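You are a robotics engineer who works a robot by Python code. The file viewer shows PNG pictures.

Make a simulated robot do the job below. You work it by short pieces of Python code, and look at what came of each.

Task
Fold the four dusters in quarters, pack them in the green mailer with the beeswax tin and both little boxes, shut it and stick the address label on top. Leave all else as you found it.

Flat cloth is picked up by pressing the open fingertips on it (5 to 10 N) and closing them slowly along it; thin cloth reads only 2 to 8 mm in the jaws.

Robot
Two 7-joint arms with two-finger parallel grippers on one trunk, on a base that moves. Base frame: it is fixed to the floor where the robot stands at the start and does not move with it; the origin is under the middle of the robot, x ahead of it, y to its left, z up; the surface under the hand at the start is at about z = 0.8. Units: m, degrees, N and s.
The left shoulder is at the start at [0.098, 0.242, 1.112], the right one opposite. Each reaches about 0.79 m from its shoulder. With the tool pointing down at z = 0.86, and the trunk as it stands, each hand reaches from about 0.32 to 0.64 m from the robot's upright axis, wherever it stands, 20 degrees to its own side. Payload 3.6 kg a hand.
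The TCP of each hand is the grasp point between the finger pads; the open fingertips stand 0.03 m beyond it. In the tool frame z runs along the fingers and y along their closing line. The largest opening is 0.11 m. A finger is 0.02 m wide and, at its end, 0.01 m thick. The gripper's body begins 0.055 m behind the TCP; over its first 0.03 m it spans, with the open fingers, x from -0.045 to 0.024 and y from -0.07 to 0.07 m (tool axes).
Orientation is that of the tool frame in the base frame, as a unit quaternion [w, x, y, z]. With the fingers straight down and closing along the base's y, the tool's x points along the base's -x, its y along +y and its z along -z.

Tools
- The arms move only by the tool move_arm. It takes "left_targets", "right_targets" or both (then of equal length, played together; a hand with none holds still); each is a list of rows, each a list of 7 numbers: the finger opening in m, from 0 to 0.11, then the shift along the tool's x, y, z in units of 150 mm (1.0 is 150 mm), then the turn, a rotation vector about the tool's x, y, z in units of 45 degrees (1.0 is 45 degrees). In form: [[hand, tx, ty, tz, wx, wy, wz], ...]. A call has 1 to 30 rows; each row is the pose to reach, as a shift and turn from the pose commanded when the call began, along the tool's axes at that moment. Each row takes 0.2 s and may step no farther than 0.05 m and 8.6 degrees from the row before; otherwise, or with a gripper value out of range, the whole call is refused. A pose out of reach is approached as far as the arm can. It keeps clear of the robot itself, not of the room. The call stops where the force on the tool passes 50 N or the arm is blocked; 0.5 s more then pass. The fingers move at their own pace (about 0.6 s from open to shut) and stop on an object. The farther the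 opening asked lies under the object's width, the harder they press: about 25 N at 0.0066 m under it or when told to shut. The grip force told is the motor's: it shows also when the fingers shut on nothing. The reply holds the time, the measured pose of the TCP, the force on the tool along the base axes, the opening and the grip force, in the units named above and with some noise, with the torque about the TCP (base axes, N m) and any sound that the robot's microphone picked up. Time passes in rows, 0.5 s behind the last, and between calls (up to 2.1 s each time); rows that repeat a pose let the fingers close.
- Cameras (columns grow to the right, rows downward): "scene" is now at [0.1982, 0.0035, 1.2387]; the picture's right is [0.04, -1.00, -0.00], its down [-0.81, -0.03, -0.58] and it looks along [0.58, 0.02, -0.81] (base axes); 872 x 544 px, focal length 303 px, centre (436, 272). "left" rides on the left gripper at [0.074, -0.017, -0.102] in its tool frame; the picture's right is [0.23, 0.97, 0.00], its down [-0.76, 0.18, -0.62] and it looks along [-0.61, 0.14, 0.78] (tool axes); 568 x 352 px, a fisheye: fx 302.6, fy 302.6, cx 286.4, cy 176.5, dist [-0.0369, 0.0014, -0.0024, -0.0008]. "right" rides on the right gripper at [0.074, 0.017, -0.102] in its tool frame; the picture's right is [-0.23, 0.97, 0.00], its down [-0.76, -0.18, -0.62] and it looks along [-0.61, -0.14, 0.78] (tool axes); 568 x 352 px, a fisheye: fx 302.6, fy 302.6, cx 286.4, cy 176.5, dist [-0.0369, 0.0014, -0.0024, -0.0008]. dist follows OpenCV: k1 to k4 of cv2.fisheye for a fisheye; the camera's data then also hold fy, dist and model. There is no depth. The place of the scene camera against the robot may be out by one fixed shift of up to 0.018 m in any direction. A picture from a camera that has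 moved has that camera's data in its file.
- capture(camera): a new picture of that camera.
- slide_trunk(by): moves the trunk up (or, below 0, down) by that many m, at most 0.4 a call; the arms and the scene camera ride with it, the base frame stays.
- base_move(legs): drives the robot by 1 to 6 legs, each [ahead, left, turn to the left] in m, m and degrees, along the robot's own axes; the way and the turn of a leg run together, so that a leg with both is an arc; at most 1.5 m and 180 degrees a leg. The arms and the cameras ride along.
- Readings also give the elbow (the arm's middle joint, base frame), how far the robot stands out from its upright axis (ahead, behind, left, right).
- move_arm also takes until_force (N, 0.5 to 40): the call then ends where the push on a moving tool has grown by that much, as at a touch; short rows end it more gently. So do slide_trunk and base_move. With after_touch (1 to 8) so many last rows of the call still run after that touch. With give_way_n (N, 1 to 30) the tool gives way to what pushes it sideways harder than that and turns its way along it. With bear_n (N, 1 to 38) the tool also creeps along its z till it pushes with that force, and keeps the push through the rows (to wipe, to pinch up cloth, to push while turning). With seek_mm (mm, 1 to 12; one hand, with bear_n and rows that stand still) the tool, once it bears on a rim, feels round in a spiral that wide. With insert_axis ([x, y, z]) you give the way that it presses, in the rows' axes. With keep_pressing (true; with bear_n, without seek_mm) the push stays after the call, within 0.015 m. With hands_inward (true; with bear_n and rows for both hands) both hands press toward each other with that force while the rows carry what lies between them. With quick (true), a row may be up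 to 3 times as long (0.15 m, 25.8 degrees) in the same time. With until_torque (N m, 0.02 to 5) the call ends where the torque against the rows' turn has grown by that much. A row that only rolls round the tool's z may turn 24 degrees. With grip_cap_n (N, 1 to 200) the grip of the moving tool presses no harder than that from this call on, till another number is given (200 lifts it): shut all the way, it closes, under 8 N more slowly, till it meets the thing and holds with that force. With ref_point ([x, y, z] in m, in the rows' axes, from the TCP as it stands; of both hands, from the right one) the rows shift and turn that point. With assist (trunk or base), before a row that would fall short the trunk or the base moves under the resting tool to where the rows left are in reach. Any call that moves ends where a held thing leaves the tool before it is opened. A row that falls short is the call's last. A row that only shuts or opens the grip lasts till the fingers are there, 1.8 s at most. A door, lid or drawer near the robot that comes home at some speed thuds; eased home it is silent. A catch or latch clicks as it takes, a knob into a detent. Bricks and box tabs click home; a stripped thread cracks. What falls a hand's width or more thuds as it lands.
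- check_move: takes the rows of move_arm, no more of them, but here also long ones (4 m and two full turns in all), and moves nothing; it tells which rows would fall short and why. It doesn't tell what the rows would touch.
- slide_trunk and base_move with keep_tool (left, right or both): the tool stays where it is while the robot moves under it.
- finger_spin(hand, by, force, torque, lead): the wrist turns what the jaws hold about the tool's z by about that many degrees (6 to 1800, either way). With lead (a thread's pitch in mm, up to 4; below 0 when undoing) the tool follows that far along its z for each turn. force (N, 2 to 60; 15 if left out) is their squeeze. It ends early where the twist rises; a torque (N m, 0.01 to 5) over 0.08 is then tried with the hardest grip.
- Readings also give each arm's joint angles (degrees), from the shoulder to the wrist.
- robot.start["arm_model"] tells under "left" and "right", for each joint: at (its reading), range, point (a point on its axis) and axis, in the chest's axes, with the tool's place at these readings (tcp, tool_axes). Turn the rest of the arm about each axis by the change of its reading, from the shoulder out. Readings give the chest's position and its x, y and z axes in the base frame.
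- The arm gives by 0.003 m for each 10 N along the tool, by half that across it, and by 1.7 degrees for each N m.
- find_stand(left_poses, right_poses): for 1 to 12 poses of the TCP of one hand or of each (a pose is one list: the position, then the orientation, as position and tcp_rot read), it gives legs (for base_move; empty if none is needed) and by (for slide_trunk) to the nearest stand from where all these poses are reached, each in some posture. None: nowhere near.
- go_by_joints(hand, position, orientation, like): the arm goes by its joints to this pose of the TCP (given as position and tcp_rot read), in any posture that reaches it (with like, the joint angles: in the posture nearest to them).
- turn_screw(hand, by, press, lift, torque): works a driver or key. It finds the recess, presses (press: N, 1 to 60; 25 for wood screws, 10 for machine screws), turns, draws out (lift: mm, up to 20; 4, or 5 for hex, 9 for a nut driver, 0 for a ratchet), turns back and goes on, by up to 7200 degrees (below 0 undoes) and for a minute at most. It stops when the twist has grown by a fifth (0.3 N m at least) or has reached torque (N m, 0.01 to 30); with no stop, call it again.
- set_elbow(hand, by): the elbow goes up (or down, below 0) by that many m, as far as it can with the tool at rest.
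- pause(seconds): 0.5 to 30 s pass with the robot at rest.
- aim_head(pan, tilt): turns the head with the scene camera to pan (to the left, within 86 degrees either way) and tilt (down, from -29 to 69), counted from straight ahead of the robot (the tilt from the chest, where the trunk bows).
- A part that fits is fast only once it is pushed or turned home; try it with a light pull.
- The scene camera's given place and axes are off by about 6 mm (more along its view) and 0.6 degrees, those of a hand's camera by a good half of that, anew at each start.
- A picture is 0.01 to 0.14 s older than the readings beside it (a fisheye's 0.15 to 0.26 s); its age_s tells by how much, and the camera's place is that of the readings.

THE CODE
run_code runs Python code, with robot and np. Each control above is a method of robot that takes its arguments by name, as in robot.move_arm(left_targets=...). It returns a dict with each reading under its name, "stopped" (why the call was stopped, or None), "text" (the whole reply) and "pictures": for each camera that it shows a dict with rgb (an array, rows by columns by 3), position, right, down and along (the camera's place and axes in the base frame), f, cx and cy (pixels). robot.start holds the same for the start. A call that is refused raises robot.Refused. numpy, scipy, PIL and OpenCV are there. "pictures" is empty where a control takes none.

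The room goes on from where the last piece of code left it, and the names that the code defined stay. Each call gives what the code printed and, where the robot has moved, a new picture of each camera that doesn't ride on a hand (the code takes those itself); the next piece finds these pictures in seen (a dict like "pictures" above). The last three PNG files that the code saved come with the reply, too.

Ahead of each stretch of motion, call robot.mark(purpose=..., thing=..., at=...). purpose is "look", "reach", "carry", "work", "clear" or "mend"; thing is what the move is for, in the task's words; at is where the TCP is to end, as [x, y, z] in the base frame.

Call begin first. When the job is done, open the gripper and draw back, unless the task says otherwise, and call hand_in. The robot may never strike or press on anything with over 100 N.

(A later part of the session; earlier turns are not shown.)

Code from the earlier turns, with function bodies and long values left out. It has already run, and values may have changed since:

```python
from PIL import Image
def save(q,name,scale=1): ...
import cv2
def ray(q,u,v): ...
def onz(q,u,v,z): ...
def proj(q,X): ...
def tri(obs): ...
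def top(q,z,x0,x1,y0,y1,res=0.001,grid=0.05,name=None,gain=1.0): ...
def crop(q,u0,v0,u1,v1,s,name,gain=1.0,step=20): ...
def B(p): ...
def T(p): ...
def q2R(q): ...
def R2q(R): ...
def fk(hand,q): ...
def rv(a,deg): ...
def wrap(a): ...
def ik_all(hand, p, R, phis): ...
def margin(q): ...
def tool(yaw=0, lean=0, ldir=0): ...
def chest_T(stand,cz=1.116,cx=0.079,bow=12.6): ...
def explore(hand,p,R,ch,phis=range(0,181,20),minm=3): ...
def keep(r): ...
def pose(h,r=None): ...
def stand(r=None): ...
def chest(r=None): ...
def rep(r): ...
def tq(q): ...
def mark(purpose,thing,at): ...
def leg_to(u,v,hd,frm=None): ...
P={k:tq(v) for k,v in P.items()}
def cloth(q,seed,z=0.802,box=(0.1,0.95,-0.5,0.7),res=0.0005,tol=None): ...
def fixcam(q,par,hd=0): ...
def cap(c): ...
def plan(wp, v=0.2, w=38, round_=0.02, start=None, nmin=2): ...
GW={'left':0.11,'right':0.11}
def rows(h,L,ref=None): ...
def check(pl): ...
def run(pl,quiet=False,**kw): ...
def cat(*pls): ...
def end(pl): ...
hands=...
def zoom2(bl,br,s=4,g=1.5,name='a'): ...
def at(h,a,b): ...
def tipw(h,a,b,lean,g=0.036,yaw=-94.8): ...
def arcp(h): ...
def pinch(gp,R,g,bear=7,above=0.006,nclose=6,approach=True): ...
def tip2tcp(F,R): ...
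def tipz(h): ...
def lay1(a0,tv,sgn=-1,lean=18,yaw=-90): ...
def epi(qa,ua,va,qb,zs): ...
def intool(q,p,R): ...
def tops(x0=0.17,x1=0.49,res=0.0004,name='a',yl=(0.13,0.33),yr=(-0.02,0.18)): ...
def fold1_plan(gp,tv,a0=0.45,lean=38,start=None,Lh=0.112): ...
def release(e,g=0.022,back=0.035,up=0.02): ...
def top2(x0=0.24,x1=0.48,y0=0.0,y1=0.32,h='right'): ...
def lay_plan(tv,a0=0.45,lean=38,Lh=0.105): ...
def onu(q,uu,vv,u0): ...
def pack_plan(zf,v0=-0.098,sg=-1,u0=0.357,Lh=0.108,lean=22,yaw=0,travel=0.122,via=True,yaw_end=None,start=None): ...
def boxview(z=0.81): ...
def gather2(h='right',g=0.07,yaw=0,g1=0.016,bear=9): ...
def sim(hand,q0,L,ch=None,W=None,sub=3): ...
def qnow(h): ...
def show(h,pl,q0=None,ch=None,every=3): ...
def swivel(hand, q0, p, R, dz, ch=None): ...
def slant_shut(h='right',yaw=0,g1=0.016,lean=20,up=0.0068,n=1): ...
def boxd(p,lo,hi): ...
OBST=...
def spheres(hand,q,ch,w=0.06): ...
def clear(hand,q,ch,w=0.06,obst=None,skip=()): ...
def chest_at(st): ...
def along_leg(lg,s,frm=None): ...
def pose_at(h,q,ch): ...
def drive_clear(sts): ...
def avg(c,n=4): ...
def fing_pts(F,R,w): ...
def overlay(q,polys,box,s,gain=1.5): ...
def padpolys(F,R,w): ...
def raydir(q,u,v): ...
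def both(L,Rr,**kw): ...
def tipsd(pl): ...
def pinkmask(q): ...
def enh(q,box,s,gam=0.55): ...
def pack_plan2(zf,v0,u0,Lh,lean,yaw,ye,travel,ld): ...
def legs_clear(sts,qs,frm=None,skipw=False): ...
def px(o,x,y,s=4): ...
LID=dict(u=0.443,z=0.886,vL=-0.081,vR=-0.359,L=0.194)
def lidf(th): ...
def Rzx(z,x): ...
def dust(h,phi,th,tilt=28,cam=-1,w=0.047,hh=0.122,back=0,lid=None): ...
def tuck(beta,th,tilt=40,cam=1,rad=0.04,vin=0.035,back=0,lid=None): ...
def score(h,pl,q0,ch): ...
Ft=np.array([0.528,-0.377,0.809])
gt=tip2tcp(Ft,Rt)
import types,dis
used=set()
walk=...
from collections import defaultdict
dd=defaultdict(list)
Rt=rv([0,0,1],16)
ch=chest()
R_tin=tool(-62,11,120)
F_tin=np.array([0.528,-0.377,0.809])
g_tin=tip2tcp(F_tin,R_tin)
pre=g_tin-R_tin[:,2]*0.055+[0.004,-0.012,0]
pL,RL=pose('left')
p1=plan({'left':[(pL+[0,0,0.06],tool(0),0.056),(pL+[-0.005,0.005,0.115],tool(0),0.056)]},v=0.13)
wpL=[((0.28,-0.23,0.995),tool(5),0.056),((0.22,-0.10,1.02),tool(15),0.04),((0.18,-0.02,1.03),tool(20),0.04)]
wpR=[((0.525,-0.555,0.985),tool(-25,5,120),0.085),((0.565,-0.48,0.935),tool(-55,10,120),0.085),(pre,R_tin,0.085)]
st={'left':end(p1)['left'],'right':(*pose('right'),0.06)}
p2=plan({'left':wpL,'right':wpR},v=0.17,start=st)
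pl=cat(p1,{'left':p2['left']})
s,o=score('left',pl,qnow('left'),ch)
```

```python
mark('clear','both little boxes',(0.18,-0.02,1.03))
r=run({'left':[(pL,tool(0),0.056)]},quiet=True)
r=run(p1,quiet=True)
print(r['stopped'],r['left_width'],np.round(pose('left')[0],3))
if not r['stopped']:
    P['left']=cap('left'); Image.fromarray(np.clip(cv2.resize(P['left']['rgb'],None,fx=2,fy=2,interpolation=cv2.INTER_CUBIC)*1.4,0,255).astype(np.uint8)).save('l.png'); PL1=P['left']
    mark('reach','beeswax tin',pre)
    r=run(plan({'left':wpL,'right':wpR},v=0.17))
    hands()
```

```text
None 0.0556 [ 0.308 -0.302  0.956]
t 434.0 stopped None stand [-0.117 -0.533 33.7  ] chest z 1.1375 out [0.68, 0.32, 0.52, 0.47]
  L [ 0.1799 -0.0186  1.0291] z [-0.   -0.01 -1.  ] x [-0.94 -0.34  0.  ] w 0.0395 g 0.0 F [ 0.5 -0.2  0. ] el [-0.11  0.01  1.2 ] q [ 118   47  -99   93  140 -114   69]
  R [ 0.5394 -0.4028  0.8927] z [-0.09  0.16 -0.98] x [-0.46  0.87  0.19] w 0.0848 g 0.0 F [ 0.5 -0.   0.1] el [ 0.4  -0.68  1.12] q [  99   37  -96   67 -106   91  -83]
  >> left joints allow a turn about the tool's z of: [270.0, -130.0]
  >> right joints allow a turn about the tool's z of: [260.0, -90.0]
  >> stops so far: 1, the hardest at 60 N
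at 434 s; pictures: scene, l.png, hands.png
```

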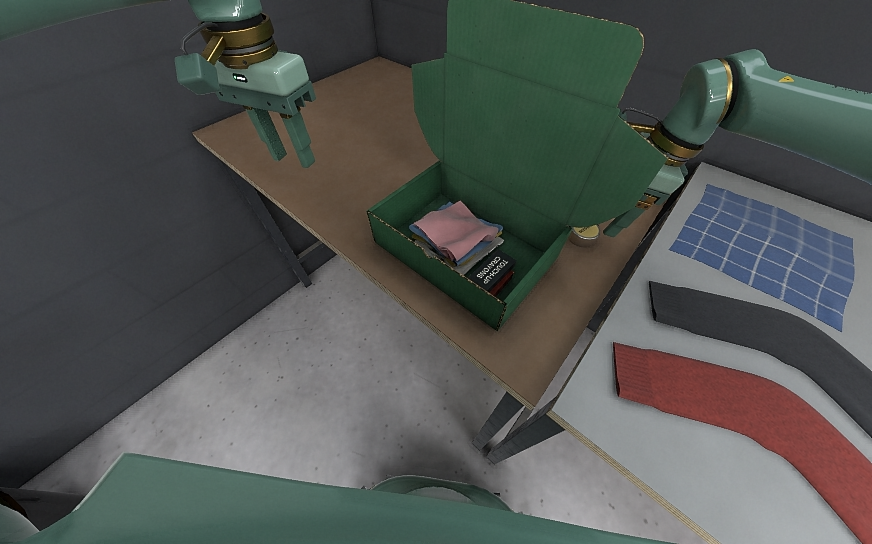

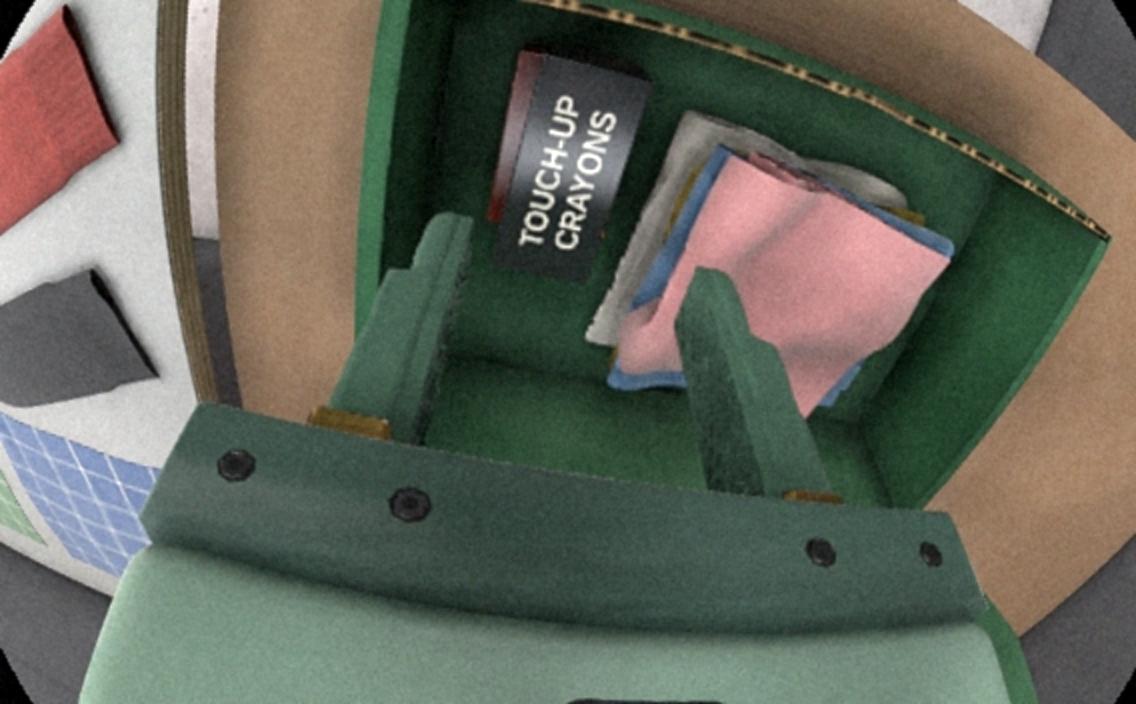

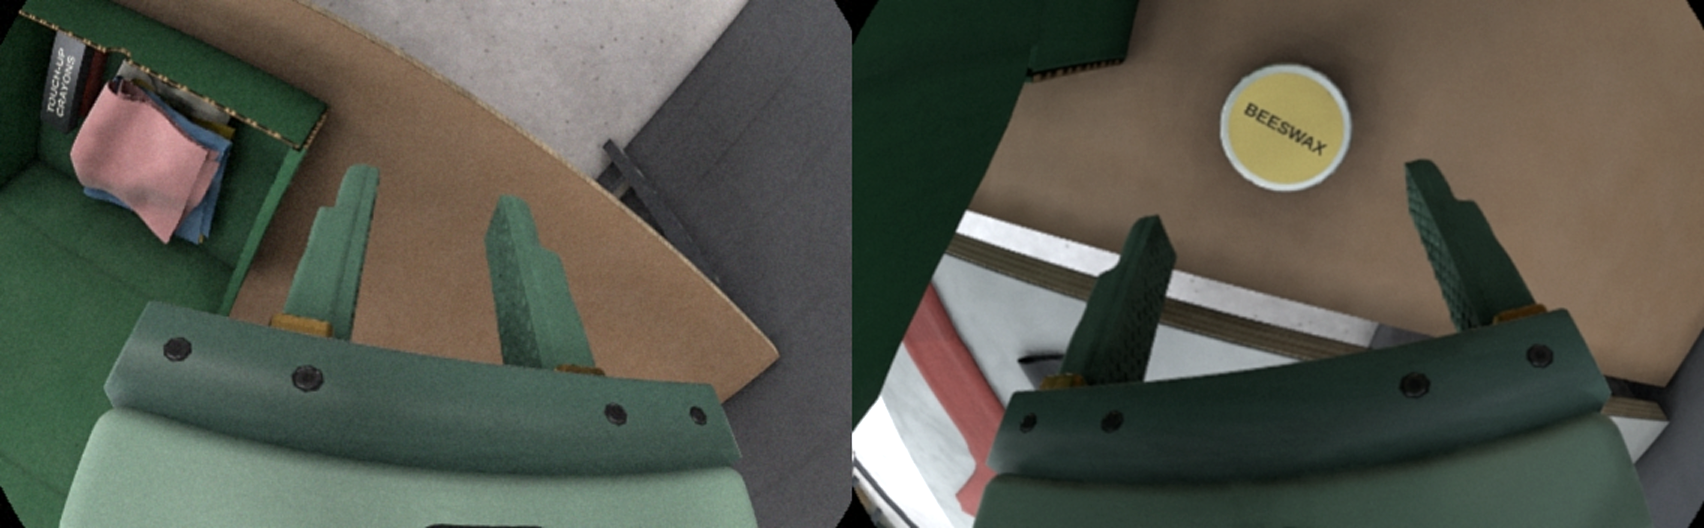

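```python
q=P['right']=avg('right',4)
im=q['rgb'].astype(float); m=(im[...,0]>130)&(im[...,1]>120); m[:, :230]=0; m[:,345:]=0; m[140:]=0; m[:30]=0
m=cv2.morphologyEx(m.astype(np.uint8),cv2.MORPH_CLOSE,np.ones((9,9),np.uint8))
c=max(cv2.findContours(m,cv2.RETR_EXTERNAL,cv2.CHAIN_APPROX_NONE)[0],key=len)[:,0]
for z in (0.818,0.823,0.828):
    pts=np.array([onz(q,a,b,z) for a,b in c])[:,:2]
    A=np.c_[2*pts,np.ones(len(pts))]; s=np.linalg.lstsq(A,(pts**2).sum(1),rcond=None)[0]; print(z,s[:2].round(4),2*np.sqrt(s[2]+s[0]**2+s[1]**2))
a=top(PL1,0.805,0.22,0.48,-0.40,-0.2,res=0.0004,grid=0.02,gain=1.8); b=top(PL1,0.847,0.22,0.48,-0.40,-0.2,res=0.0004,grid=0.02,gain=1.8); c_=top(PL1,0.887,0.22,0.48,-0.40,-0.2,res=0.0004,grid=0.02,gain=1.8)
Image.fromarray(np.concatenate([a,b,c_],1)).save('a.png')
```

```text
0.818 [ 0.5303 -0.3798] 0.05358340917379445
0.823 [ 0.5303 -0.3788] 0.052157102434858174
0.828 [ 0.5302 -0.3778] 0.05073079569590051
at 434 s; pictures: a.png
```

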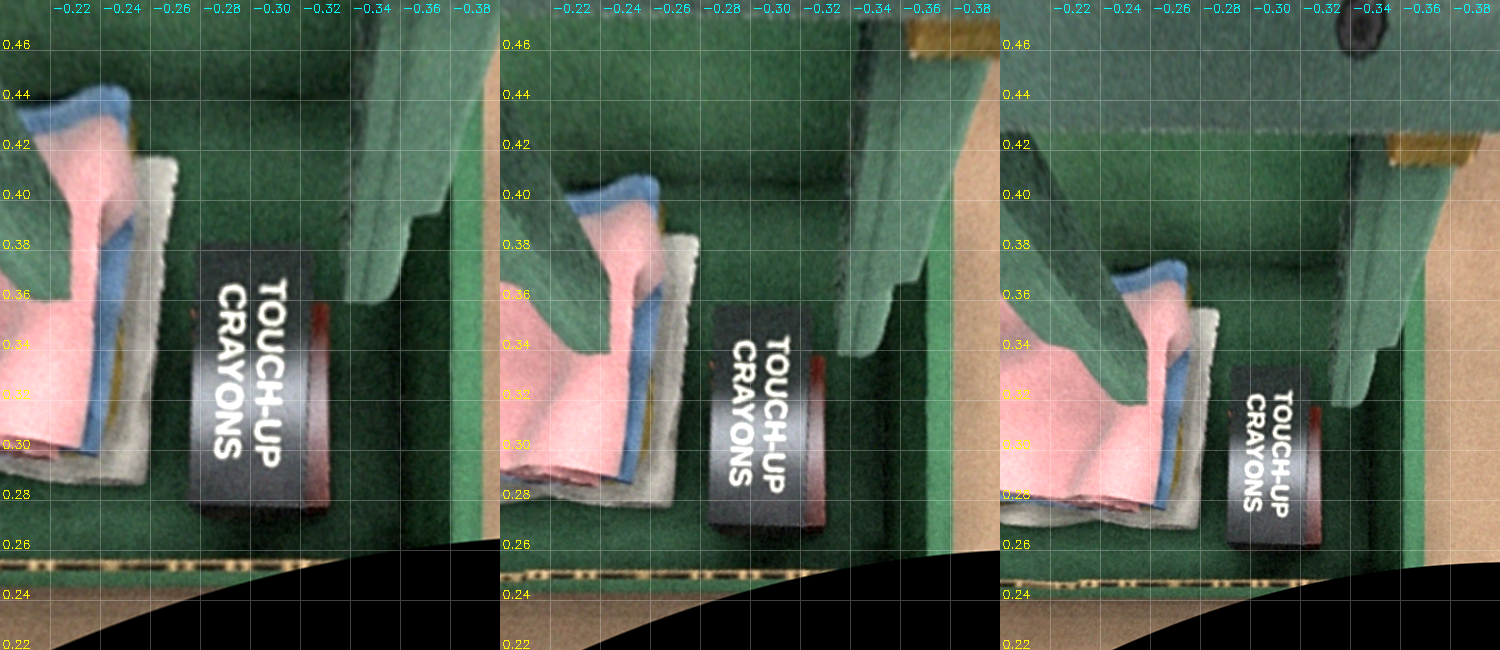

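```python
F_tin=np.array([0.5298,-0.378,0.807]); g_tin=tip2tcp(F_tin,R_tin)
pl=plan({'right':[(g_tin-R_tin[:,2]*0.028,R_tin,0.078),(g_tin,R_tin,0.078)]},v=0.08,round_=0.008)
s,o=score('right',pl,qnow('right'),chest()); print(s,min(clear('right',x[0],chest(),0.078) for x in o))
mark('reach','beeswax tin',g_tin)
r=run(pl,quiet=True)
if not r['stopped']:
    r=run({'right':[(g_tin,R_tin,0.0)]},grip_cap_n=15)
hands()
# carry plan (simulate only)
R_put=tool(0,4,0); g_put=tip2tcp((0.394,-0.308,0.815),R_put)
wpR=[(g_tin-R_tin[:,2]*0.04+[0.003,-0.008,0],R_tin,0),((0.562,-0.48,0.915),tool(-55,11,125),0),((0.515,-0.56,0.945),tool(-22,11,158),0),((0.39,-0.555,0.965),tool(0,6,180),0),((0.345,-0.43,0.965),tool(0,0,0),0),((0.372,-0.325,0.955),R_put,0),(g_put-R_put[:,2]*0.065,R_put,0),(g_put+[0,0,0.012],R_put,0)]
plc=plan({'right':wpR},v=0.16,round_=0.015)
s,o=score('right',plc,qnow('right'),chest()); print(s)
OB2={k:v for k,v in OBST.items() if k!='tray'}
for (p,R,_),x in zip(plc['right'],o): print(p.round(3),clear('right',x[0],chest(),0.053,OB2),x[1].round(2),x[0].round())
```

```text
{'m': 50, 'j': 3, 'q6': 84, 'err': np.float64(0.0), 'step': 1, 'elz': np.float64(1.09)} (0.022, 'flaps', 'body')
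t 436.8 stopped None stand [-0.117 -0.533 33.8  ] chest z 1.1375 out [0.68, 0.32, 0.52, 0.45]
  L [ 0.1802 -0.0189  1.029 ] z [-0. -0. -1.] x [-0.94 -0.34  0.  ] w 0.0395 g 0.1 F [ 0.4 -0.   0.4] el [-0.11  0.01  1.2 ] q [ 118   47  -99   93  140 -114   69]
  R [ 0.5328 -0.3827  0.8359] z [-0.1   0.16 -0.98] x [-0.46  0.87  0.19] w 0.0546 g 13.2 F [ 0.3 -0.3  0.4] el [ 0.4  -0.65  1.09] q [  92   32  -96   61 -106   85  -82]
  >> right joints allow a turn about the tool's z of: [260.0, -90.0]
  >> stops so far: 1, the hardest at 60 N
{'m': 22, 'j': 4, 'q6': 85, 'err': np.float64(0.0), 'step': 8, 'elz': np.float64(1.09)}
[ 0.534 -0.386  0.846] (0.024, 'flaps', 'body') [ 0.4  -0.66  1.09] [  93.   33.  -96.   62. -106.   86.  -82.]
[ 0.539 -0.399  0.87 ] (0.028, 'flaps', 'body') [ 0.4  -0.67  1.11] [  96.   36.  -96.   65. -106.   88.  -83.]
[ 0.546 -0.423  0.888] (0.037, 'flaps', 'body') [ 0.4  -0.69  1.12] [  98.   40.  -97.   67. -106.   91.  -87.]
[ 0.554 -0.451  0.901] (0.055, 'flaps', 'body') [ 0.4  -0.71  1.13] [ 100.   44.  -97.   69. -105.   93.  -92.]
[ 0.559 -0.477  0.913] (0.065, 'flaps', 'cam') [ 0.4  -0.73  1.13] [ 102.   47.  -98.   71. -105.   95.  -97.]
[ 0.552 -0.497  0.921] (0.051, 'flaps', 'cam') [ 0.4  -0.75  1.14] [ 104.   51.  -99.   75. -105.   97. -105.]
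[ 0.541 -0.516  0.928] (0.035, 'flaps', 'cam') [ 0.39 -0.77  1.14] [ 106.   54. -101.   79. -105.   99. -113.]
[ 0.53  -0.534  0.935] (0.031, 'flaps', 'cam') [ 0.39 -0.78  1.15] [ 108.   57. -102.   83. -106.  101. -121.]
[ 0.519 -0.551  0.942] (0.04, 'flaps', 'cam') [ 0.38 -0.8   1.15] [ 110.   60. -103.   87. -107.  103. -128.]
[ 0.496 -0.559  0.948] (0.047, 'flaps', 'cam') [ 0.38 -0.82  1.16] [ 112.   63. -104.   94. -108.  104. -131.]
[ 0.465 -0.558  0.953] (0.047, 'flaps', 'body') [ 0.37 -0.83  1.16] [ 113.   65. -104.  103. -110.  105. -130.]
[ 0.434 -0.557  0.958] (0.036, 'flaps', 'body') [ 0.37 -0.83  1.16] [ 115.   67. -104.  111. -111.  105. -129.]
[ 0.404 -0.554  0.963] (0.035, 'flaps', 'body') [ 0.36 -0.84  1.16] [ 116.   67. -104.  118. -112.  106. -128.]
[ 0.384 -0.536  0.965] (0.018, 'flaps', 'body') [ 0.37 -0.82  1.17] [ 115.   65. -103.  121. -113.  105. -124.]
[ 0.373 -0.507  0.965] (0.013, 'flaps', 'body') [ 0.38 -0.8   1.17] [ 114.   59. -102.  121. -113.  104. -117.]
[ 0.362 -0.477  0.965] (0.026, 'flaps', 'body') [ 0.39 -0.77  1.17] [ 113.   53. -100.  120. -114.  103. -112.]
[ 0.352 -0.447  0.965] (0.038, 'flaps', 'body') [ 0.4  -0.73  1.18] [ 113.   47. -100.  119. -115.  103. -107.]
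[ 0.349 -0.417  0.964] (0.042, 'lid', 'body') [ 0.4  -0.7   1.18] [ 112.   41.  -99.  115. -116.  102. -105.]
[ 0.356 -0.386  0.961] (0.037, 'flaps', 'body') [ 0.4  -0.67  1.18] [ 111.   36.  -99.  109. -117.  102. -106.]
[ 0.364 -0.355  0.958] (0.03, 'lid', 'fore') [ 0.4  -0.64  1.18] [ 111.   30. -100.  102. -117.  102. -107.]
[ 0.372 -0.329  0.95 ] (0.023, 'lid', 'body') [ 0.39 -0.61  1.17] [ 110.   25. -100.   95. -118.  101. -108.]
[ 0.382 -0.315  0.926] (0.014, 'lid', 'body') [ 0.39 -0.6   1.16] [ 107.   23. -101.   90. -119.   98. -109.]
[ 0.388 -0.309  0.896] (0.007, 'lid', 'body') [ 0.39 -0.59  1.14] [ 104.   21. -102.   87. -120.   95. -109.]
[ 0.391 -0.308  0.868] (0.005, 'flaps', 'body') [ 0.39 -0.59  1.12] [ 100.   21. -103.   85. -121.   92. -108.]
[ 0.392 -0.308  0.857] (0.004, 'flaps', 'body') [ 0.39 -0.59  1.12] [  99.   21. -103.   84. -122.   91. -108.]
at 437 s; pictures: scene, hands.png
```

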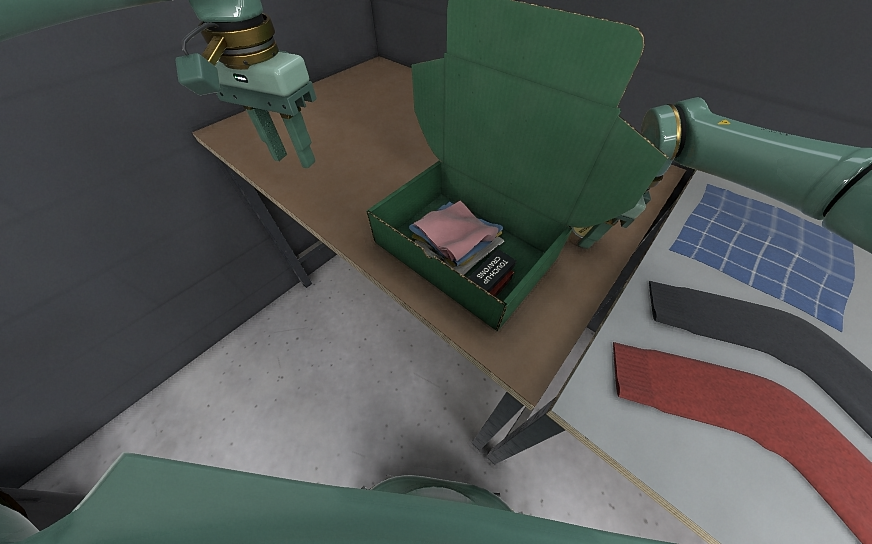

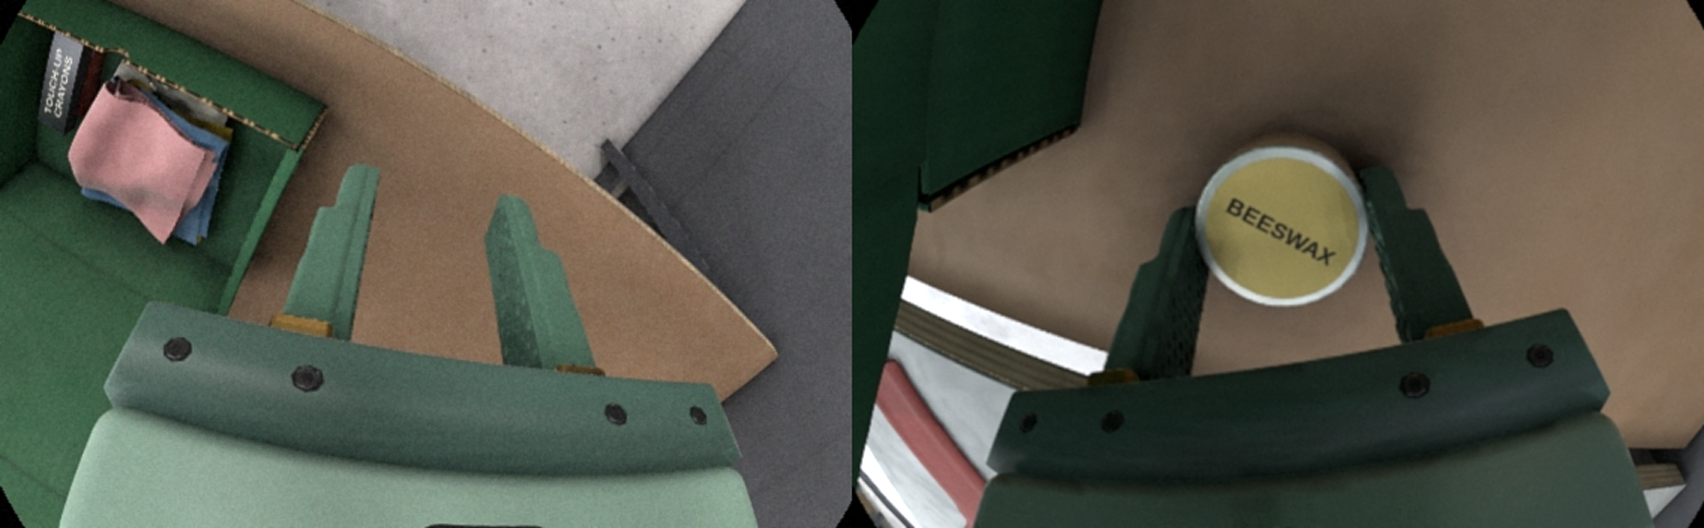

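```python
R_put=tool(0,6,0); g_put=tip2tcp((0.394,-0.309,0.815),R_put)
above=g_put-R_put[:,2]*0.075
wpR=[(g_tin-R_tin[:,2]*0.04+[0.003,-0.008,0],R_tin,0),((0.564,-0.48,0.915),tool(-55,11,125),0),((0.515,-0.563,0.945),tool(-22,11,158),0),((0.37,-0.562,0.965),tool(0,5,180),0),((0.338,-0.43,0.965),tool(0,0,0),0),((0.366,-0.33,0.955),R_put,0),(above,R_put,0)]
plc=plan({'right':wpR},v=0.16,round_=0.015)
s,o=score('right',plc,qnow('right'),chest()); print(s,min(clear('right',x[0],chest(),0.053,OB2) for x in o))
mark('carry','beeswax tin',g_put)
r=run(plc)
hands()
q=P['right']
a=top(q,0.803,0.22,0.48,-0.40,-0.2,res=0.0004,grid=0.02,gain=1.8); b=top(q,0.845,0.22,0.48,-0.40,-0.2,res=0.0004,grid=0.02,gain=1.8); c_=top(q,0.885,0.22,0.48,-0.40,-0.2,res=0.0004,grid=0.02,gain=1.8)
Image.fromarray(np.concatenate([a,b,c_],1)).save('a.png')
```

```text
{'m': 17, 'j': 4, 'q6': 85, 'err': np.float64(0.0), 'step': 8, 'elz': np.float64(1.09)} (0.015, 'flaps', 'body')
t 442.1 stopped None stand [-0.117 -0.533 33.8  ] chest z 1.1378 out [0.59, 0.32, 0.52, 0.4]
  L [ 0.18   -0.0192  1.0294] z [-0. -0. -1.] x [-0.94 -0.34  0.  ] w 0.0395 g 0.1 F [0.6 0.2 0.2] el [-0.11  0.01  1.2 ] q [ 118   47  -99   93  140 -114   69]
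  R [ 0.3813 -0.3095  0.9188] z [ 0.11  0.   -0.99] x [-0.99  0.   -0.11] w 0.0546 g 13.4 F [ 0.  -0.2 -0.2] el [ 0.39 -0.59  1.16] q [ 107   22 -103   90 -120   97 -106]
  >> right joints allow a turn about the tool's z of: [300.0, -70.0]
  >> stops so far: 1, the hardest at 60 N
at 442 s; pictures: scene, hands.png, a.png
```

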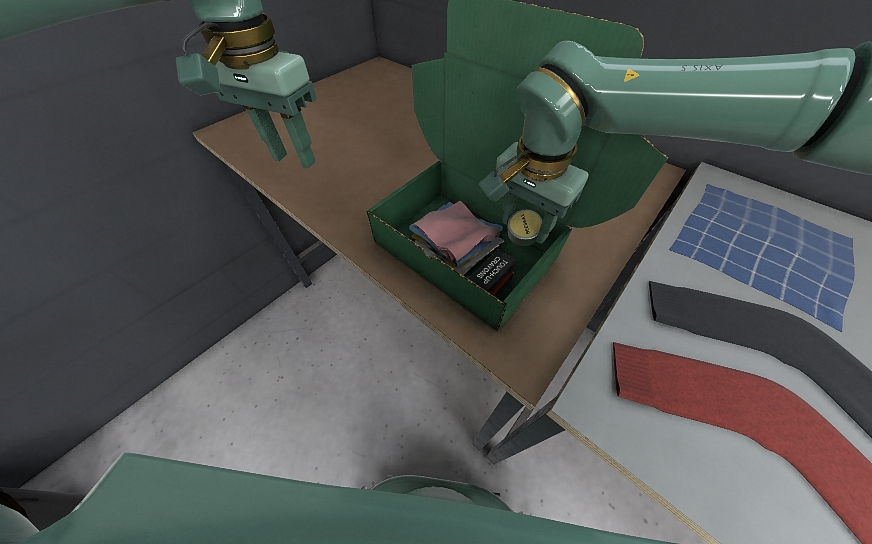

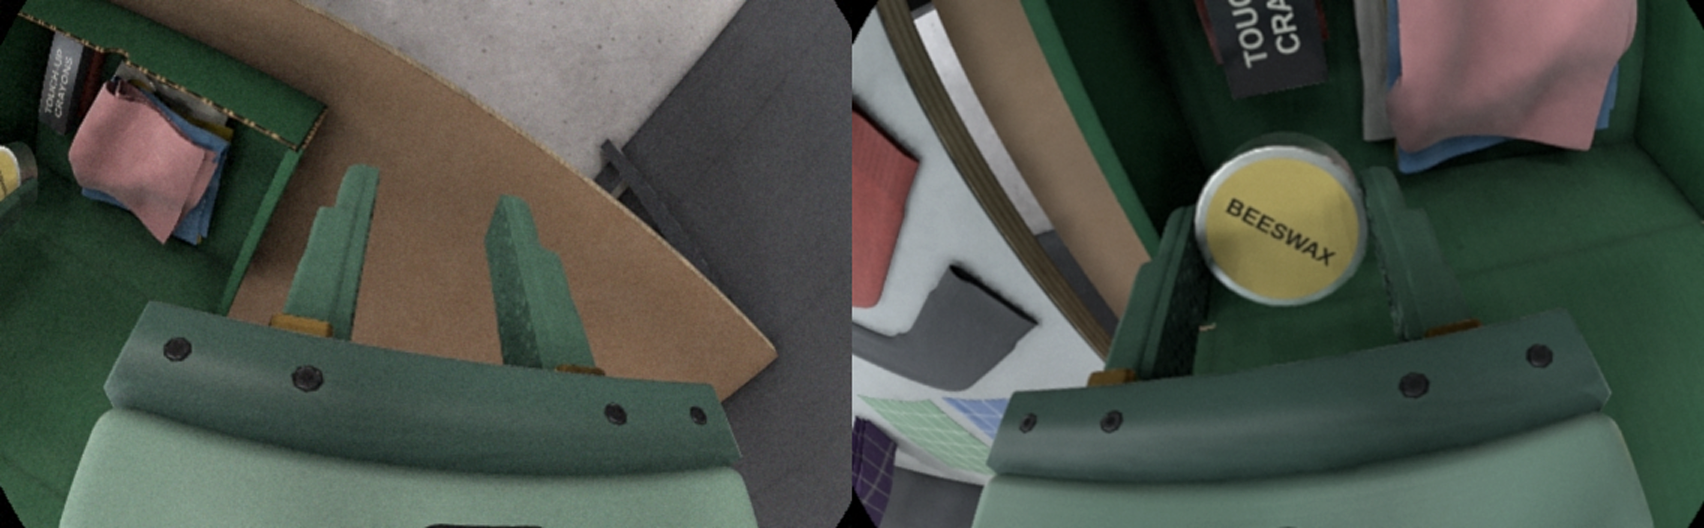

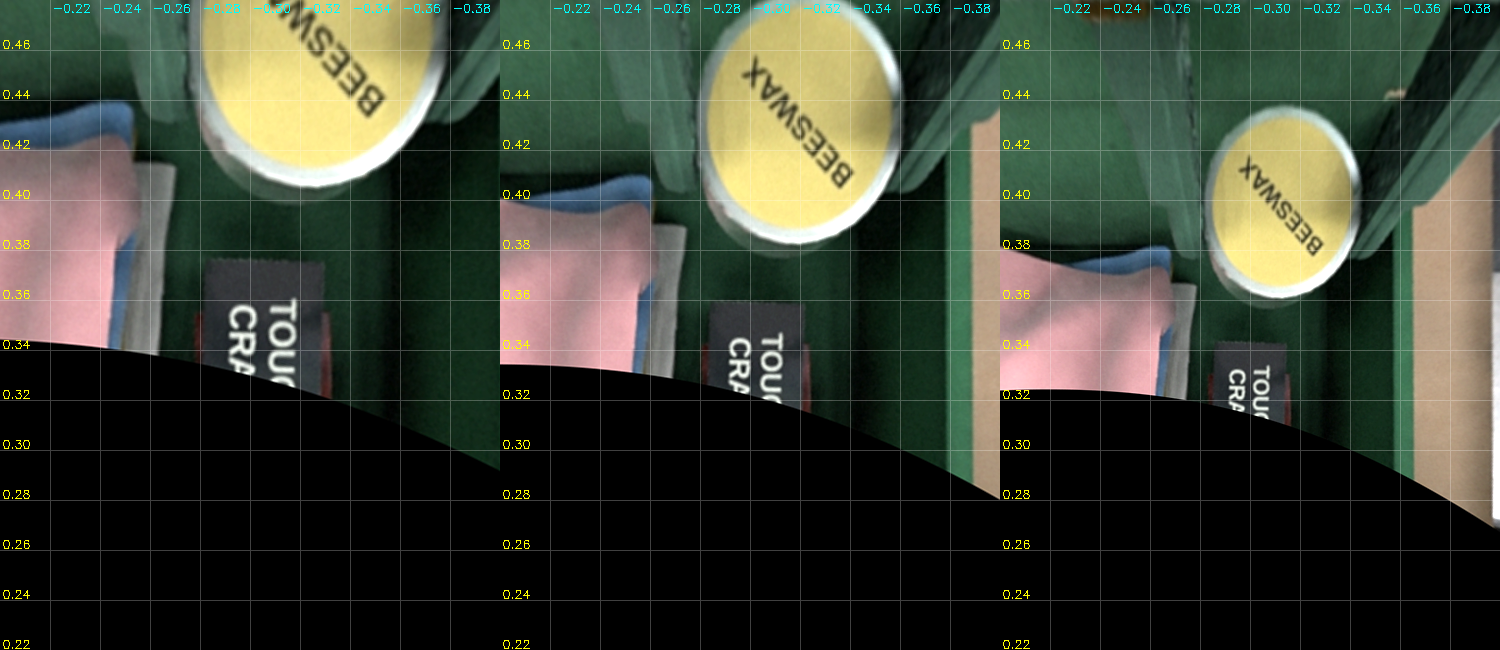

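```python
g_put=tip2tcp((0.399,-0.308,0.809),R_put)
mark('carry','beeswax tin',g_put)
r=run(plan({'right':[(g_put+[-0.003,0,0.045],R_put,0),(g_put+[-0.001,0,0.018],R_put,0)]},v=0.09,round_=0.008),quiet=True)
print(r['stopped'],np.round(T(r['right_wrist_force']),1))
if not r['stopped']:
    r=run(plan({'right':[(g_put,R_put,0)]},v=0.025),until_force=4)
hands()
```

```text
None [-0.1 -0.6  0. ]
t 445.2 stopped stopped in row 6 (right hand): the force on the tool changed by as much as was asked; the commanded pose now lies on the row's line, as far along as the tool got stand [-0.117 -0.533 33.8  ] chest z 1.1377 out [0.6, 0.32, 0.52, 0.39]
  L [ 0.18   -0.0192  1.0293] z [-0. -0. -1.] x [-0.94 -0.34  0.  ] w 0.0395 g 0.1 F [ 0.5 -0.   0.2] el [-0.11  0.01  1.2 ] q [ 118   47  -99   93  140 -114   69]
  R [ 0.3965 -0.3079  0.8464] z [ 0.1  -0.   -0.99] x [-0.99  0.   -0.1 ] w 0.0546 g 13.4 F [ 0.3  0.  -0.7] el [ 0.39 -0.59  1.12] q [  99   20 -105   84 -123   89 -106]
  >> right joints allow a turn about the tool's z of: [300.0, -70.0]
  >> stops so far: 1, the hardest at 60 N
  >> stopped in row 6 (right hand): the force on the tool changed by as much as was asked; the commanded pose now lies on the row's line, as far along as the tool got
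at 445 s; pictures: scene, hands.png
```

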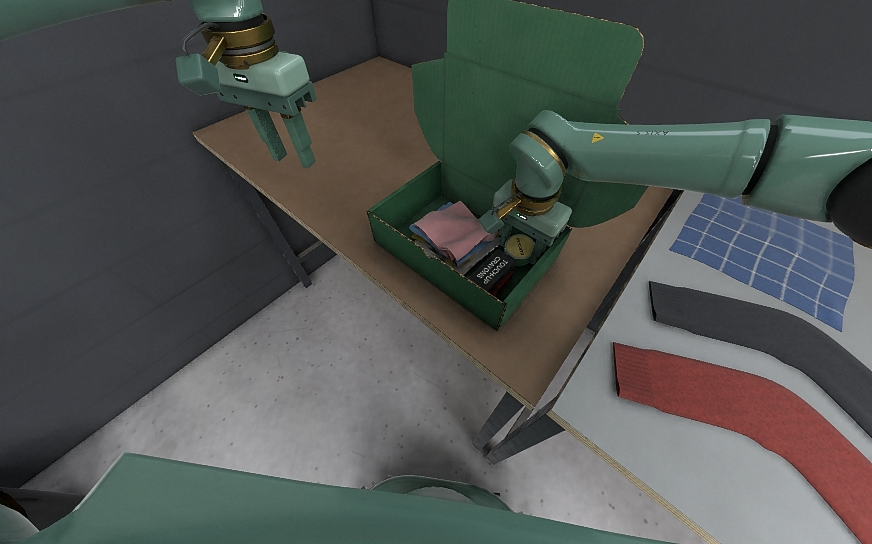

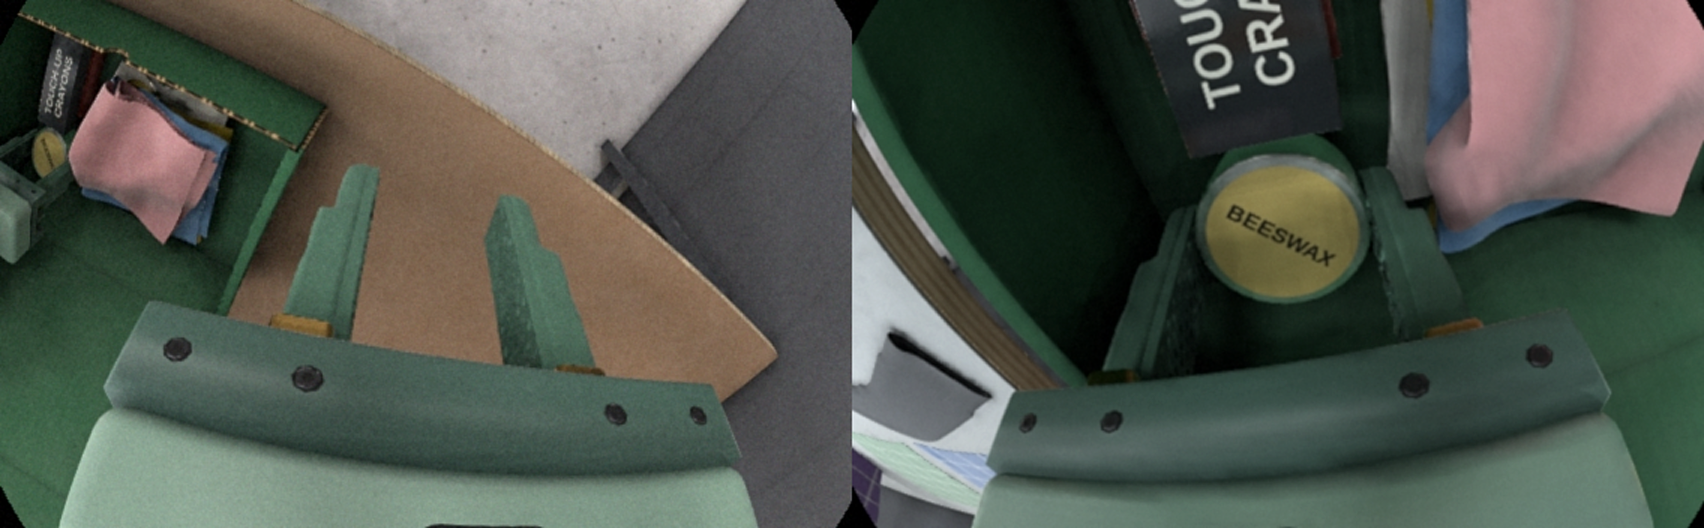

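```python
def tuckh(h,beta,th,tilt=20,cam=1,rad=0.036,vin=0.024,back=0,lid=None):
    lid=lid or LID; eh,en=lidf(th); b=np.radians(beta); t=np.radians(tilt); er=np.cos(b)*eh+np.sin(b)*en; s=1 if h=='left' else -1
    F=np.array([lid['u'],lid['vL' if s>0 else 'vR']-s*(0.007+vin),lid['z']])+eh*lid['L']+er*rad
    R=Rzx(-(np.cos(t)*np.array([0,s,0])+np.sin(t)*er),cam*er); return tip2tcp(F-R[:,2]*back,R),R
def W3(pr,w=0.03): return (pr[0],pr[1],w)
def simseq(h,q0,ch,wps,v=0.2,w=38):
    p,R=pose_at(h,q0,ch)
    pl=plan({h:wps},start={h:(p,R,0.03)},v=v,w=w,round_=0.005)
    s,o=score(h,pl,q0,ch); return s,o,pl
qL=qnow('left')
for st_ in [(-0.21,-0.22,0),(-0.15,-0.22,0),(-0.10,-0.22,0),(-0.15,-0.15,0),(-0.15,-0.15,-10)]:
    ch=chest_at(st_)
    for cam_ in (1,-1):
      for tl in (15,35):
        wps=[W3(tuckh('left',0,0,tl,cam_,back=0.05)),W3(tuckh('left',0,0,tl,cam_))]+[W3(tuckh('left',b,0,tl,cam_)) for b in range(15,106,15)]+[W3(tuckh('left',105,0,tl,cam_,back=0.06))]
        n1=len(wps)
        s,o,pl=simseq('left',qL,ch,wps)
        wps2=[W3(dust('left',0,0,45,-1,0.052,0.11,back=0.06)),W3(dust('left',0,0,45,-1,0.052,0.11))]+[W3(dust('left',f_,0,45,-1,0.052,0.11)) for f_ in (20,40,60,80,93)]+[W3(dust('left',93,t_,45+t_*0.5,-1,0.052,0.11)) for t_ in (15,30,45)]
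        s2,o2,pl2=simseq('left',o[-1][0],ch,wps2)
        print(st_,cam_,tl,{k:float(v) for k,v in s.items()},'|',{k:float(v) for k,v in s2.items()})
```

```text
(-0.21, -0.22, 0) 1 15 {'m': -49.0, 'j': 5.0, 'q6': 47.0, 'err': 0.0, 'step': 9.0, 'elz': 1.06} | {'m': -25.0, 'j': 5.0, 'q6': 54.0, 'err': 0.0, 'step': 17.0, 'elz': 1.07}
(-0.21, -0.22, 0) 1 35 {'m': -34.0, 'j': 5.0, 'q6': 9.0, 'err': 0.0, 'step': 12.0, 'elz': 0.98} | {'m': 8.0, 'j': 5.0, 'q6': 28.0, 'err': 0.0, 'step': 16.0, 'elz': 0.98}
(-0.21, -0.22, 0) -1 15 {'m': -1.0, 'j': 5.0, 'q6': 71.0, 'err': 0.0, 'step': 10.0, 'elz': 0.94} | {'m': 11.0, 'j': 5.0, 'q6': 66.0, 'err': 0.0, 'step': 15.0, 'elz': 0.95}
(-0.21, -0.22, 0) -1 35 {'m': 5.0, 'j': 5.0, 'q6': 37.0, 'err': 0.0, 'step': 15.0, 'elz': 0.91} | {'m': 9.0, 'j': 5.0, 'q6': 39.0, 'err': 0.0, 'step': 15.0, 'elz': 0.92}
(-0.15, -0.22, 0) 1 15 {'m': -36.0, 'j': 5.0, 'q6': 38.0, 'err': 0.0, 'step': 9.0, 'elz': 1.06} | {'m': -21.0, 'j': 5.0, 'q6': 52.0, 'err': 0.0, 'step': 16.0, 'elz': 1.05}
(-0.15, -0.22, 0) 1 35 {'m': -23.0, 'j': 5.0, 'q6': -1.0, 'err': 0.0, 'step': 23.0, 'elz': 0.95} | {'m': 1.0, 'j': 4.0, 'q6': 28.0, 'err': 0.0, 'step': 19.0, 'elz': 0.95}
(-0.15, -0.22, 0) -1 15 {'m': 0.0, 'j': 5.0, 'q6': 62.0, 'err': 0.0, 'step': 8.0, 'elz': 0.93} | {'m': 1.0, 'j': 4.0, 'q6': 66.0, 'err': 0.0, 'step': 15.0, 'elz': 0.93}
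(-0.15, -0.22, 0) -1 35 {'m': 6.0, 'j': 5.0, 'q6': 24.0, 'err': 0.0, 'step': 18.0, 'elz': 0.93} | {'m': 1.0, 'j': 4.0, 'q6': 25.0, 'err': 0.0, 'step': 15.0, 'elz': 0.94}
(-0.1, -0.22, 0) 1 15 {'m': -30.0, 'j': 5.0, 'q6': 32.0, 'err': 0.0, 'step': 10.0, 'elz': 1.06} | {'m': -22.0, 'j': 5.0, 'q6': 47.0, 'err': 0.0, 'step': 16.0, 'elz': 1.04}
(-0.1, -0.22, 0) 1 35 {'m': -17.0, 'j': 5.0, 'q6': -45.0, 'err': 0.0, 'step': 18.0, 'elz': 1.17} | {'m': -55.0, 'j': 7.0, 'q6': -75.0, 'err': 0.0, 'step': 23.0, 'elz': 1.17}
(-0.1, -0.22, 0) -1 15 {'m': 0.0, 'j': 5.0, 'q6': 52.0, 'err': 0.0, 'step': 8.0, 'elz': 0.93} | {'m': -6.0, 'j': 4.0, 'q6': 56.0, 'err': 0.0, 'step': 16.0, 'elz': 0.94}
(-0.1, -0.22, 0) -1 35 {'m': 7.0, 'j': 5.0, 'q6': -21.0, 'err': 0.0, 'step': 12.0, 'elz': 1.01} | {'m': -49.0, 'j': 7.0, 'q6': -78.0, 'err': 0.0, 'step': 30.0, 'elz': 1.09}
(-0.15, -0.15, 0) 1 15 {'m': -30.0, 'j': 5.0, 'q6': 27.0, 'err': 0.0, 'step': 8.0, 'elz': 1.02} | {'m': -1.0, 'j': 5.0, 'q6': 41.0, 'err': 0.0, 'step': 15.0, 'elz': 1.03}
(-0.15, -0.15, 0) 1 35 {'m': -19.0, 'j': 5.0, 'q6': -53.0, 'err': 0.0, 'step': 12.0, 'elz': 1.19} | {'m': -35.0, 'j': 7.0, 'q6': -74.0, 'err': 0.0, 'step': 21.0, 'elz': 1.2}
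(-0.15, -0.15, 0) -1 15 {'m': 10.0, 'j': 5.0, 'q6': 57.0, 'err': 0.0, 'step': 9.0, 'elz': 0.91} | {'m': 1.0, 'j': 7.0, 'q6': 59.0, 'err': 0.0, 'step': 15.0, 'elz': 0.92}
(-0.15, -0.15, 0) -1 35 {'m': 14.0, 'j': 5.0, 'q6': 0.0, 'err': 0.0, 'step': 9.0, 'elz': 0.96} | {'m': -4.0, 'j': 7.0, 'q6': 2.0, 'err': 0.0, 'step': 16.0, 'elz': 1.0}
(-0.15, -0.15, -10) 1 15 {'m': -25.0, 'j': 5.0, 'q6': 23.0, 'err': 0.0, 'step': 10.0, 'elz': 1.05} | {'m': -24.0, 'j': 7.0, 'q6': 37.0, 'err': 0.0, 'step': 17.0, 'elz': 1.04}
(-0.15, -0.15, -10) 1 35 {'m': -13.0, 'j': 5.0, 'q6': 0.0, 'err': 0.0, 'step': 29.0, 'elz': 1.0} | {'m': -76.0, 'j': 5.0, 'q6': -163.0, 'err': 0.0, 'step': 17.0, 'elz': 1.0}
(-0.15, -0.15, -10) -1 15 {'m': 5.0, 'j': 5.0, 'q6': 41.0, 'err': 0.0, 'step': 9.0, 'elz': 0.94} | {'m': -27.0, 'j': 7.0, 'q6': 42.0, 'err': 0.0, 'step': 17.0, 'elz': 0.95}
(-0.15, -0.15, -10) -1 35 {'m': 12.0, 'j': 4.0, 'q6': 0.0, 'err': 0.0, 'step': 11.0, 'elz': 0.99} | {'m': -30.0, 'j': 7.0, 'q6': 0.0, 'err': 0.0, 'step': 21.0, 'elz': 1.01}
at 445 s; pictures: none, as the robot has not moved
```

```python
def checkat(st,wp,dz=0,pr=True):
    Rc,pc=chest(); R2,p2=chest_at(st); p2=p2+[0,0,dz]
    out={}
    for h,L in wp.items():
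        out[h+'_targets']=rows(h,[(Rc@R2.T@(np.array(x[0])-p2)+pc,Rc@R2.T@x[1],0.03) for x in L])
    try: r=robot.check_move(**out); t=r['text']
    except Exception as e: t='REFUSED '+str(e)
    if pr: print(t[:600])
    return t
st_=(-0.19,-0.22,0)
for cam_ in (1,-1):
    for tl in (15,35):
        wps=[tuckh('left',0,0,tl,cam_,back=0.05),tuckh('left',0,0,tl,cam_)]+[tuckh('left',b,0,tl,cam_) for b in range(15,106,15)]+[tuckh('left',105,0,tl,cam_,back=0.06)]
        print('left tuck',cam_,tl); checkat(st_,{'left':wps})
for tl in (40,50):
    wps=[(np.array([0.3,-0.5,1.0]),tool(-30))]+[dust('right',0,0,tl,1,0.052,0.11,back=0.05)]+[dust('right',f_,0,tl,1,0.052,0.11) for f_ in (0,15,30,45,60,70,80,93)]+[dust('right',93,t_,tl+t_*0.5,1,0.052,0.11) for t_ in (15,30,45)]
    print('right dust',tl); checkat(st_,{'right':wps})
    wps=[dust('left',0,0,tl,-1,0.052,0.11,back=0.05)]+[dust('left',f_,0,tl,-1,0.052,0.11) for f_ in (0,15,30,45,60,70,80,93)]+[dust('left',93,t_,tl+t_*0.5,-1,0.052,0.11) for t_ in (15,30,45)]
    print('left dust',tl); checkat(st_,{'left':wps})
```

```text
left tuck 1 15
left hand would fall short: row 1, 2, 3 (row 1: joint 5 at its end (1 is at the shoulder); short by 0.121 m and 88.0 degrees; another posture of the arm reaches the last pose; with assist the robot looks for a place from which the rows are in reach)
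left tuck 1 35
left hand would fall short: row 1 (row 1: joint 5 at its end (1 is at the shoulder); short by 0.116 m and 70.0 degrees; another posture of the arm reaches the last pose; with assist the robot looks for a place from which the rows are in reach)
left tuck -1 15
every row is in reach
left tuck -1 35
every row is in reach
right dust 40
right hand would fall short: row 12, 13 (row 12: joint 3, 5 at its end (1 is at the shoulder); short by 0.033 m and 8.0 degrees; another posture of the arm reaches the last pose; with assist the robot looks for a place from which the rows are in reach)
left dust 40
every row is in reach
right dust 50
right hand would fall short: row 13 (row 13: joint 3, 5 at its end (1 is at the shoulder); short by 0.037 m and 9.0 degrees; another posture of the arm reaches the last pose; with assist the robot looks for a place from which the rows are in reach)
left dust 50
every row is in reach
at 445 s; pictures: scene
```

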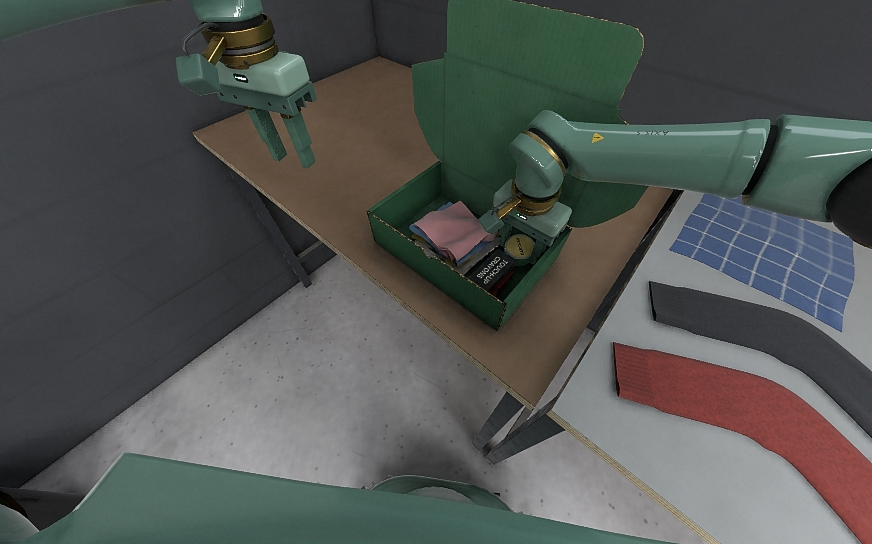

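```python
import time,re
def short(t):
    if t.startswith('every'): return 'OK'
    m=re.search(r'row ([\d, ]+)\(row \d+: ([^;(]*)',t); return (m.group(1).strip()+'|'+m.group(2).strip()[:12]) if m else t[:40]
def dustpath(h,tl,cam_,thm=(10,20,30,40),hh=0.11):
    return [dust(h,0,0,tl,cam_,0.052,hh,back=0.05)]+[dust(h,f_,0,tl,cam_,0.052,hh) for f_ in (0,15,30,45,60,75,93)]+[dust(h,93,t_,tl,cam_,0.052,hh) for t_ in thm]
t0=time.time()
for st_ in [(-0.19,-0.22,0),(-0.25,-0.22,0),(-0.22,-0.12,0),(-0.22,-0.15,-15),(-0.22,-0.22,-15),(-0.22,-0.05,-15),(-0.22,-0.32,10)]:
    for dz in (-0.08,0,0.08):
        a=checkat(st_,{'right':[(np.array([0.3,-0.5,1.0]),tool(-30))]+dustpath('right',50,1)},dz,False)
        wps=[tuckh('left',0,0,30,-1,back=0.05)]+[tuckh('left',b,0,30,-1) for b in (0,35,70,105)]+[tuckh('left',105,0,30,-1,back=0.06)]
        b=checkat(st_,{'left':wps+dustpath('left',50,-1)},dz,False)
        print(st_,dz,'R',short(a),'  L',short(b),round(time.time()-t0))
```

```text
(-0.19, -0.22, 0) -0.08 R 12, 13|joint 3, 5 a   L OK 1
(-0.19, -0.22, 0) 0 R 11, 12, 13|joint 3, 5 a   L OK 2
(-0.19, -0.22, 0) 0.08 R 11, 12, 13|joint 3, 5 a   L OK 2
(-0.25, -0.22, 0) -0.08 R 2, 3, 12, 13|the arm is s   L 1, 2, 3, 7, 8|the arm is s 4
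(-0.25, -0.22, 0) 0 R 2, 3, 12, 13|the arm is s   L 1, 2, 7, 8|the arm is s 5
(-0.25, -0.22, 0) 0.08 R 2, 3, 11, 12, 13|the arm is s   L 1, 2, 7, 8|the arm is s 7
(-0.22, -0.12, 0) -0.08 R 2, 3, 4, 5, 6, 7, 8, 9, 10, 11, 12, 13|joint 7 at i   L 1|the arm is s 8
(-0.22, -0.12, 0) 0 R 2, 3, 11, 12, 13|the arm is s   L OK 10
(-0.22, -0.12, 0) 0.08 R 2, 3, 10, 11, 12, 13|the arm is s   L OK 10
(-0.22, -0.15, -15) -0.08 R 2, 3, 4, 5, 12, 13|joint 7 at i   L OK 11
(-0.22, -0.15, -15) 0 R 2, 3, 4, 11, 12, 13|joint 7 at i   L OK 12
(-0.22, -0.15, -15) 0.08 R 2, 3, 4, 11, 12, 13|the arm is s   L OK 13
(-0.22, -0.22, -15) -0.08 R 2, 3, 4, 12, 13|joint 7 at i   L 17, 18|joint 4 at i 14
(-0.22, -0.22, -15) 0 R 2, 3, 4, 12, 13|the arm is s   L OK 15
(-0.22, -0.22, -15) 0.08 R 2, 3, 4, 11, 12, 13|the arm is s   L OK 16
(-0.22, -0.05, -15) -0.08 R 1, 2, 3, 4, 5, 12, 13|joint 7 at i   L 18|joint 6, 7 a 17
(-0.22, -0.05, -15) 0 R 2, 3, 4, 5, 11, 12, 13|joint 7 at i   L OK 18
(-0.22, -0.05, -15) 0.08 R 2, 3, 4, 5, 11, 12, 13|joint 7 at i   L OK 20
(-0.22, -0.32, 10) -0.08 R 13|joint 3, 5 a   L 1, 2, 3, 7, 8, 9|the arm is s 21
(-0.22, -0.32, 10) 0 R 12, 13|joint 3, 5 a   L 1, 2, 3, 7, 8, 9|the arm is s 23
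(-0.22, -0.32, 10) 0.08 R 11, 12, 13|joint 3, 5 a   L 1, 2, 3, 7, 8, 9|the arm is s 24
at 445 s; pictures: scene
```

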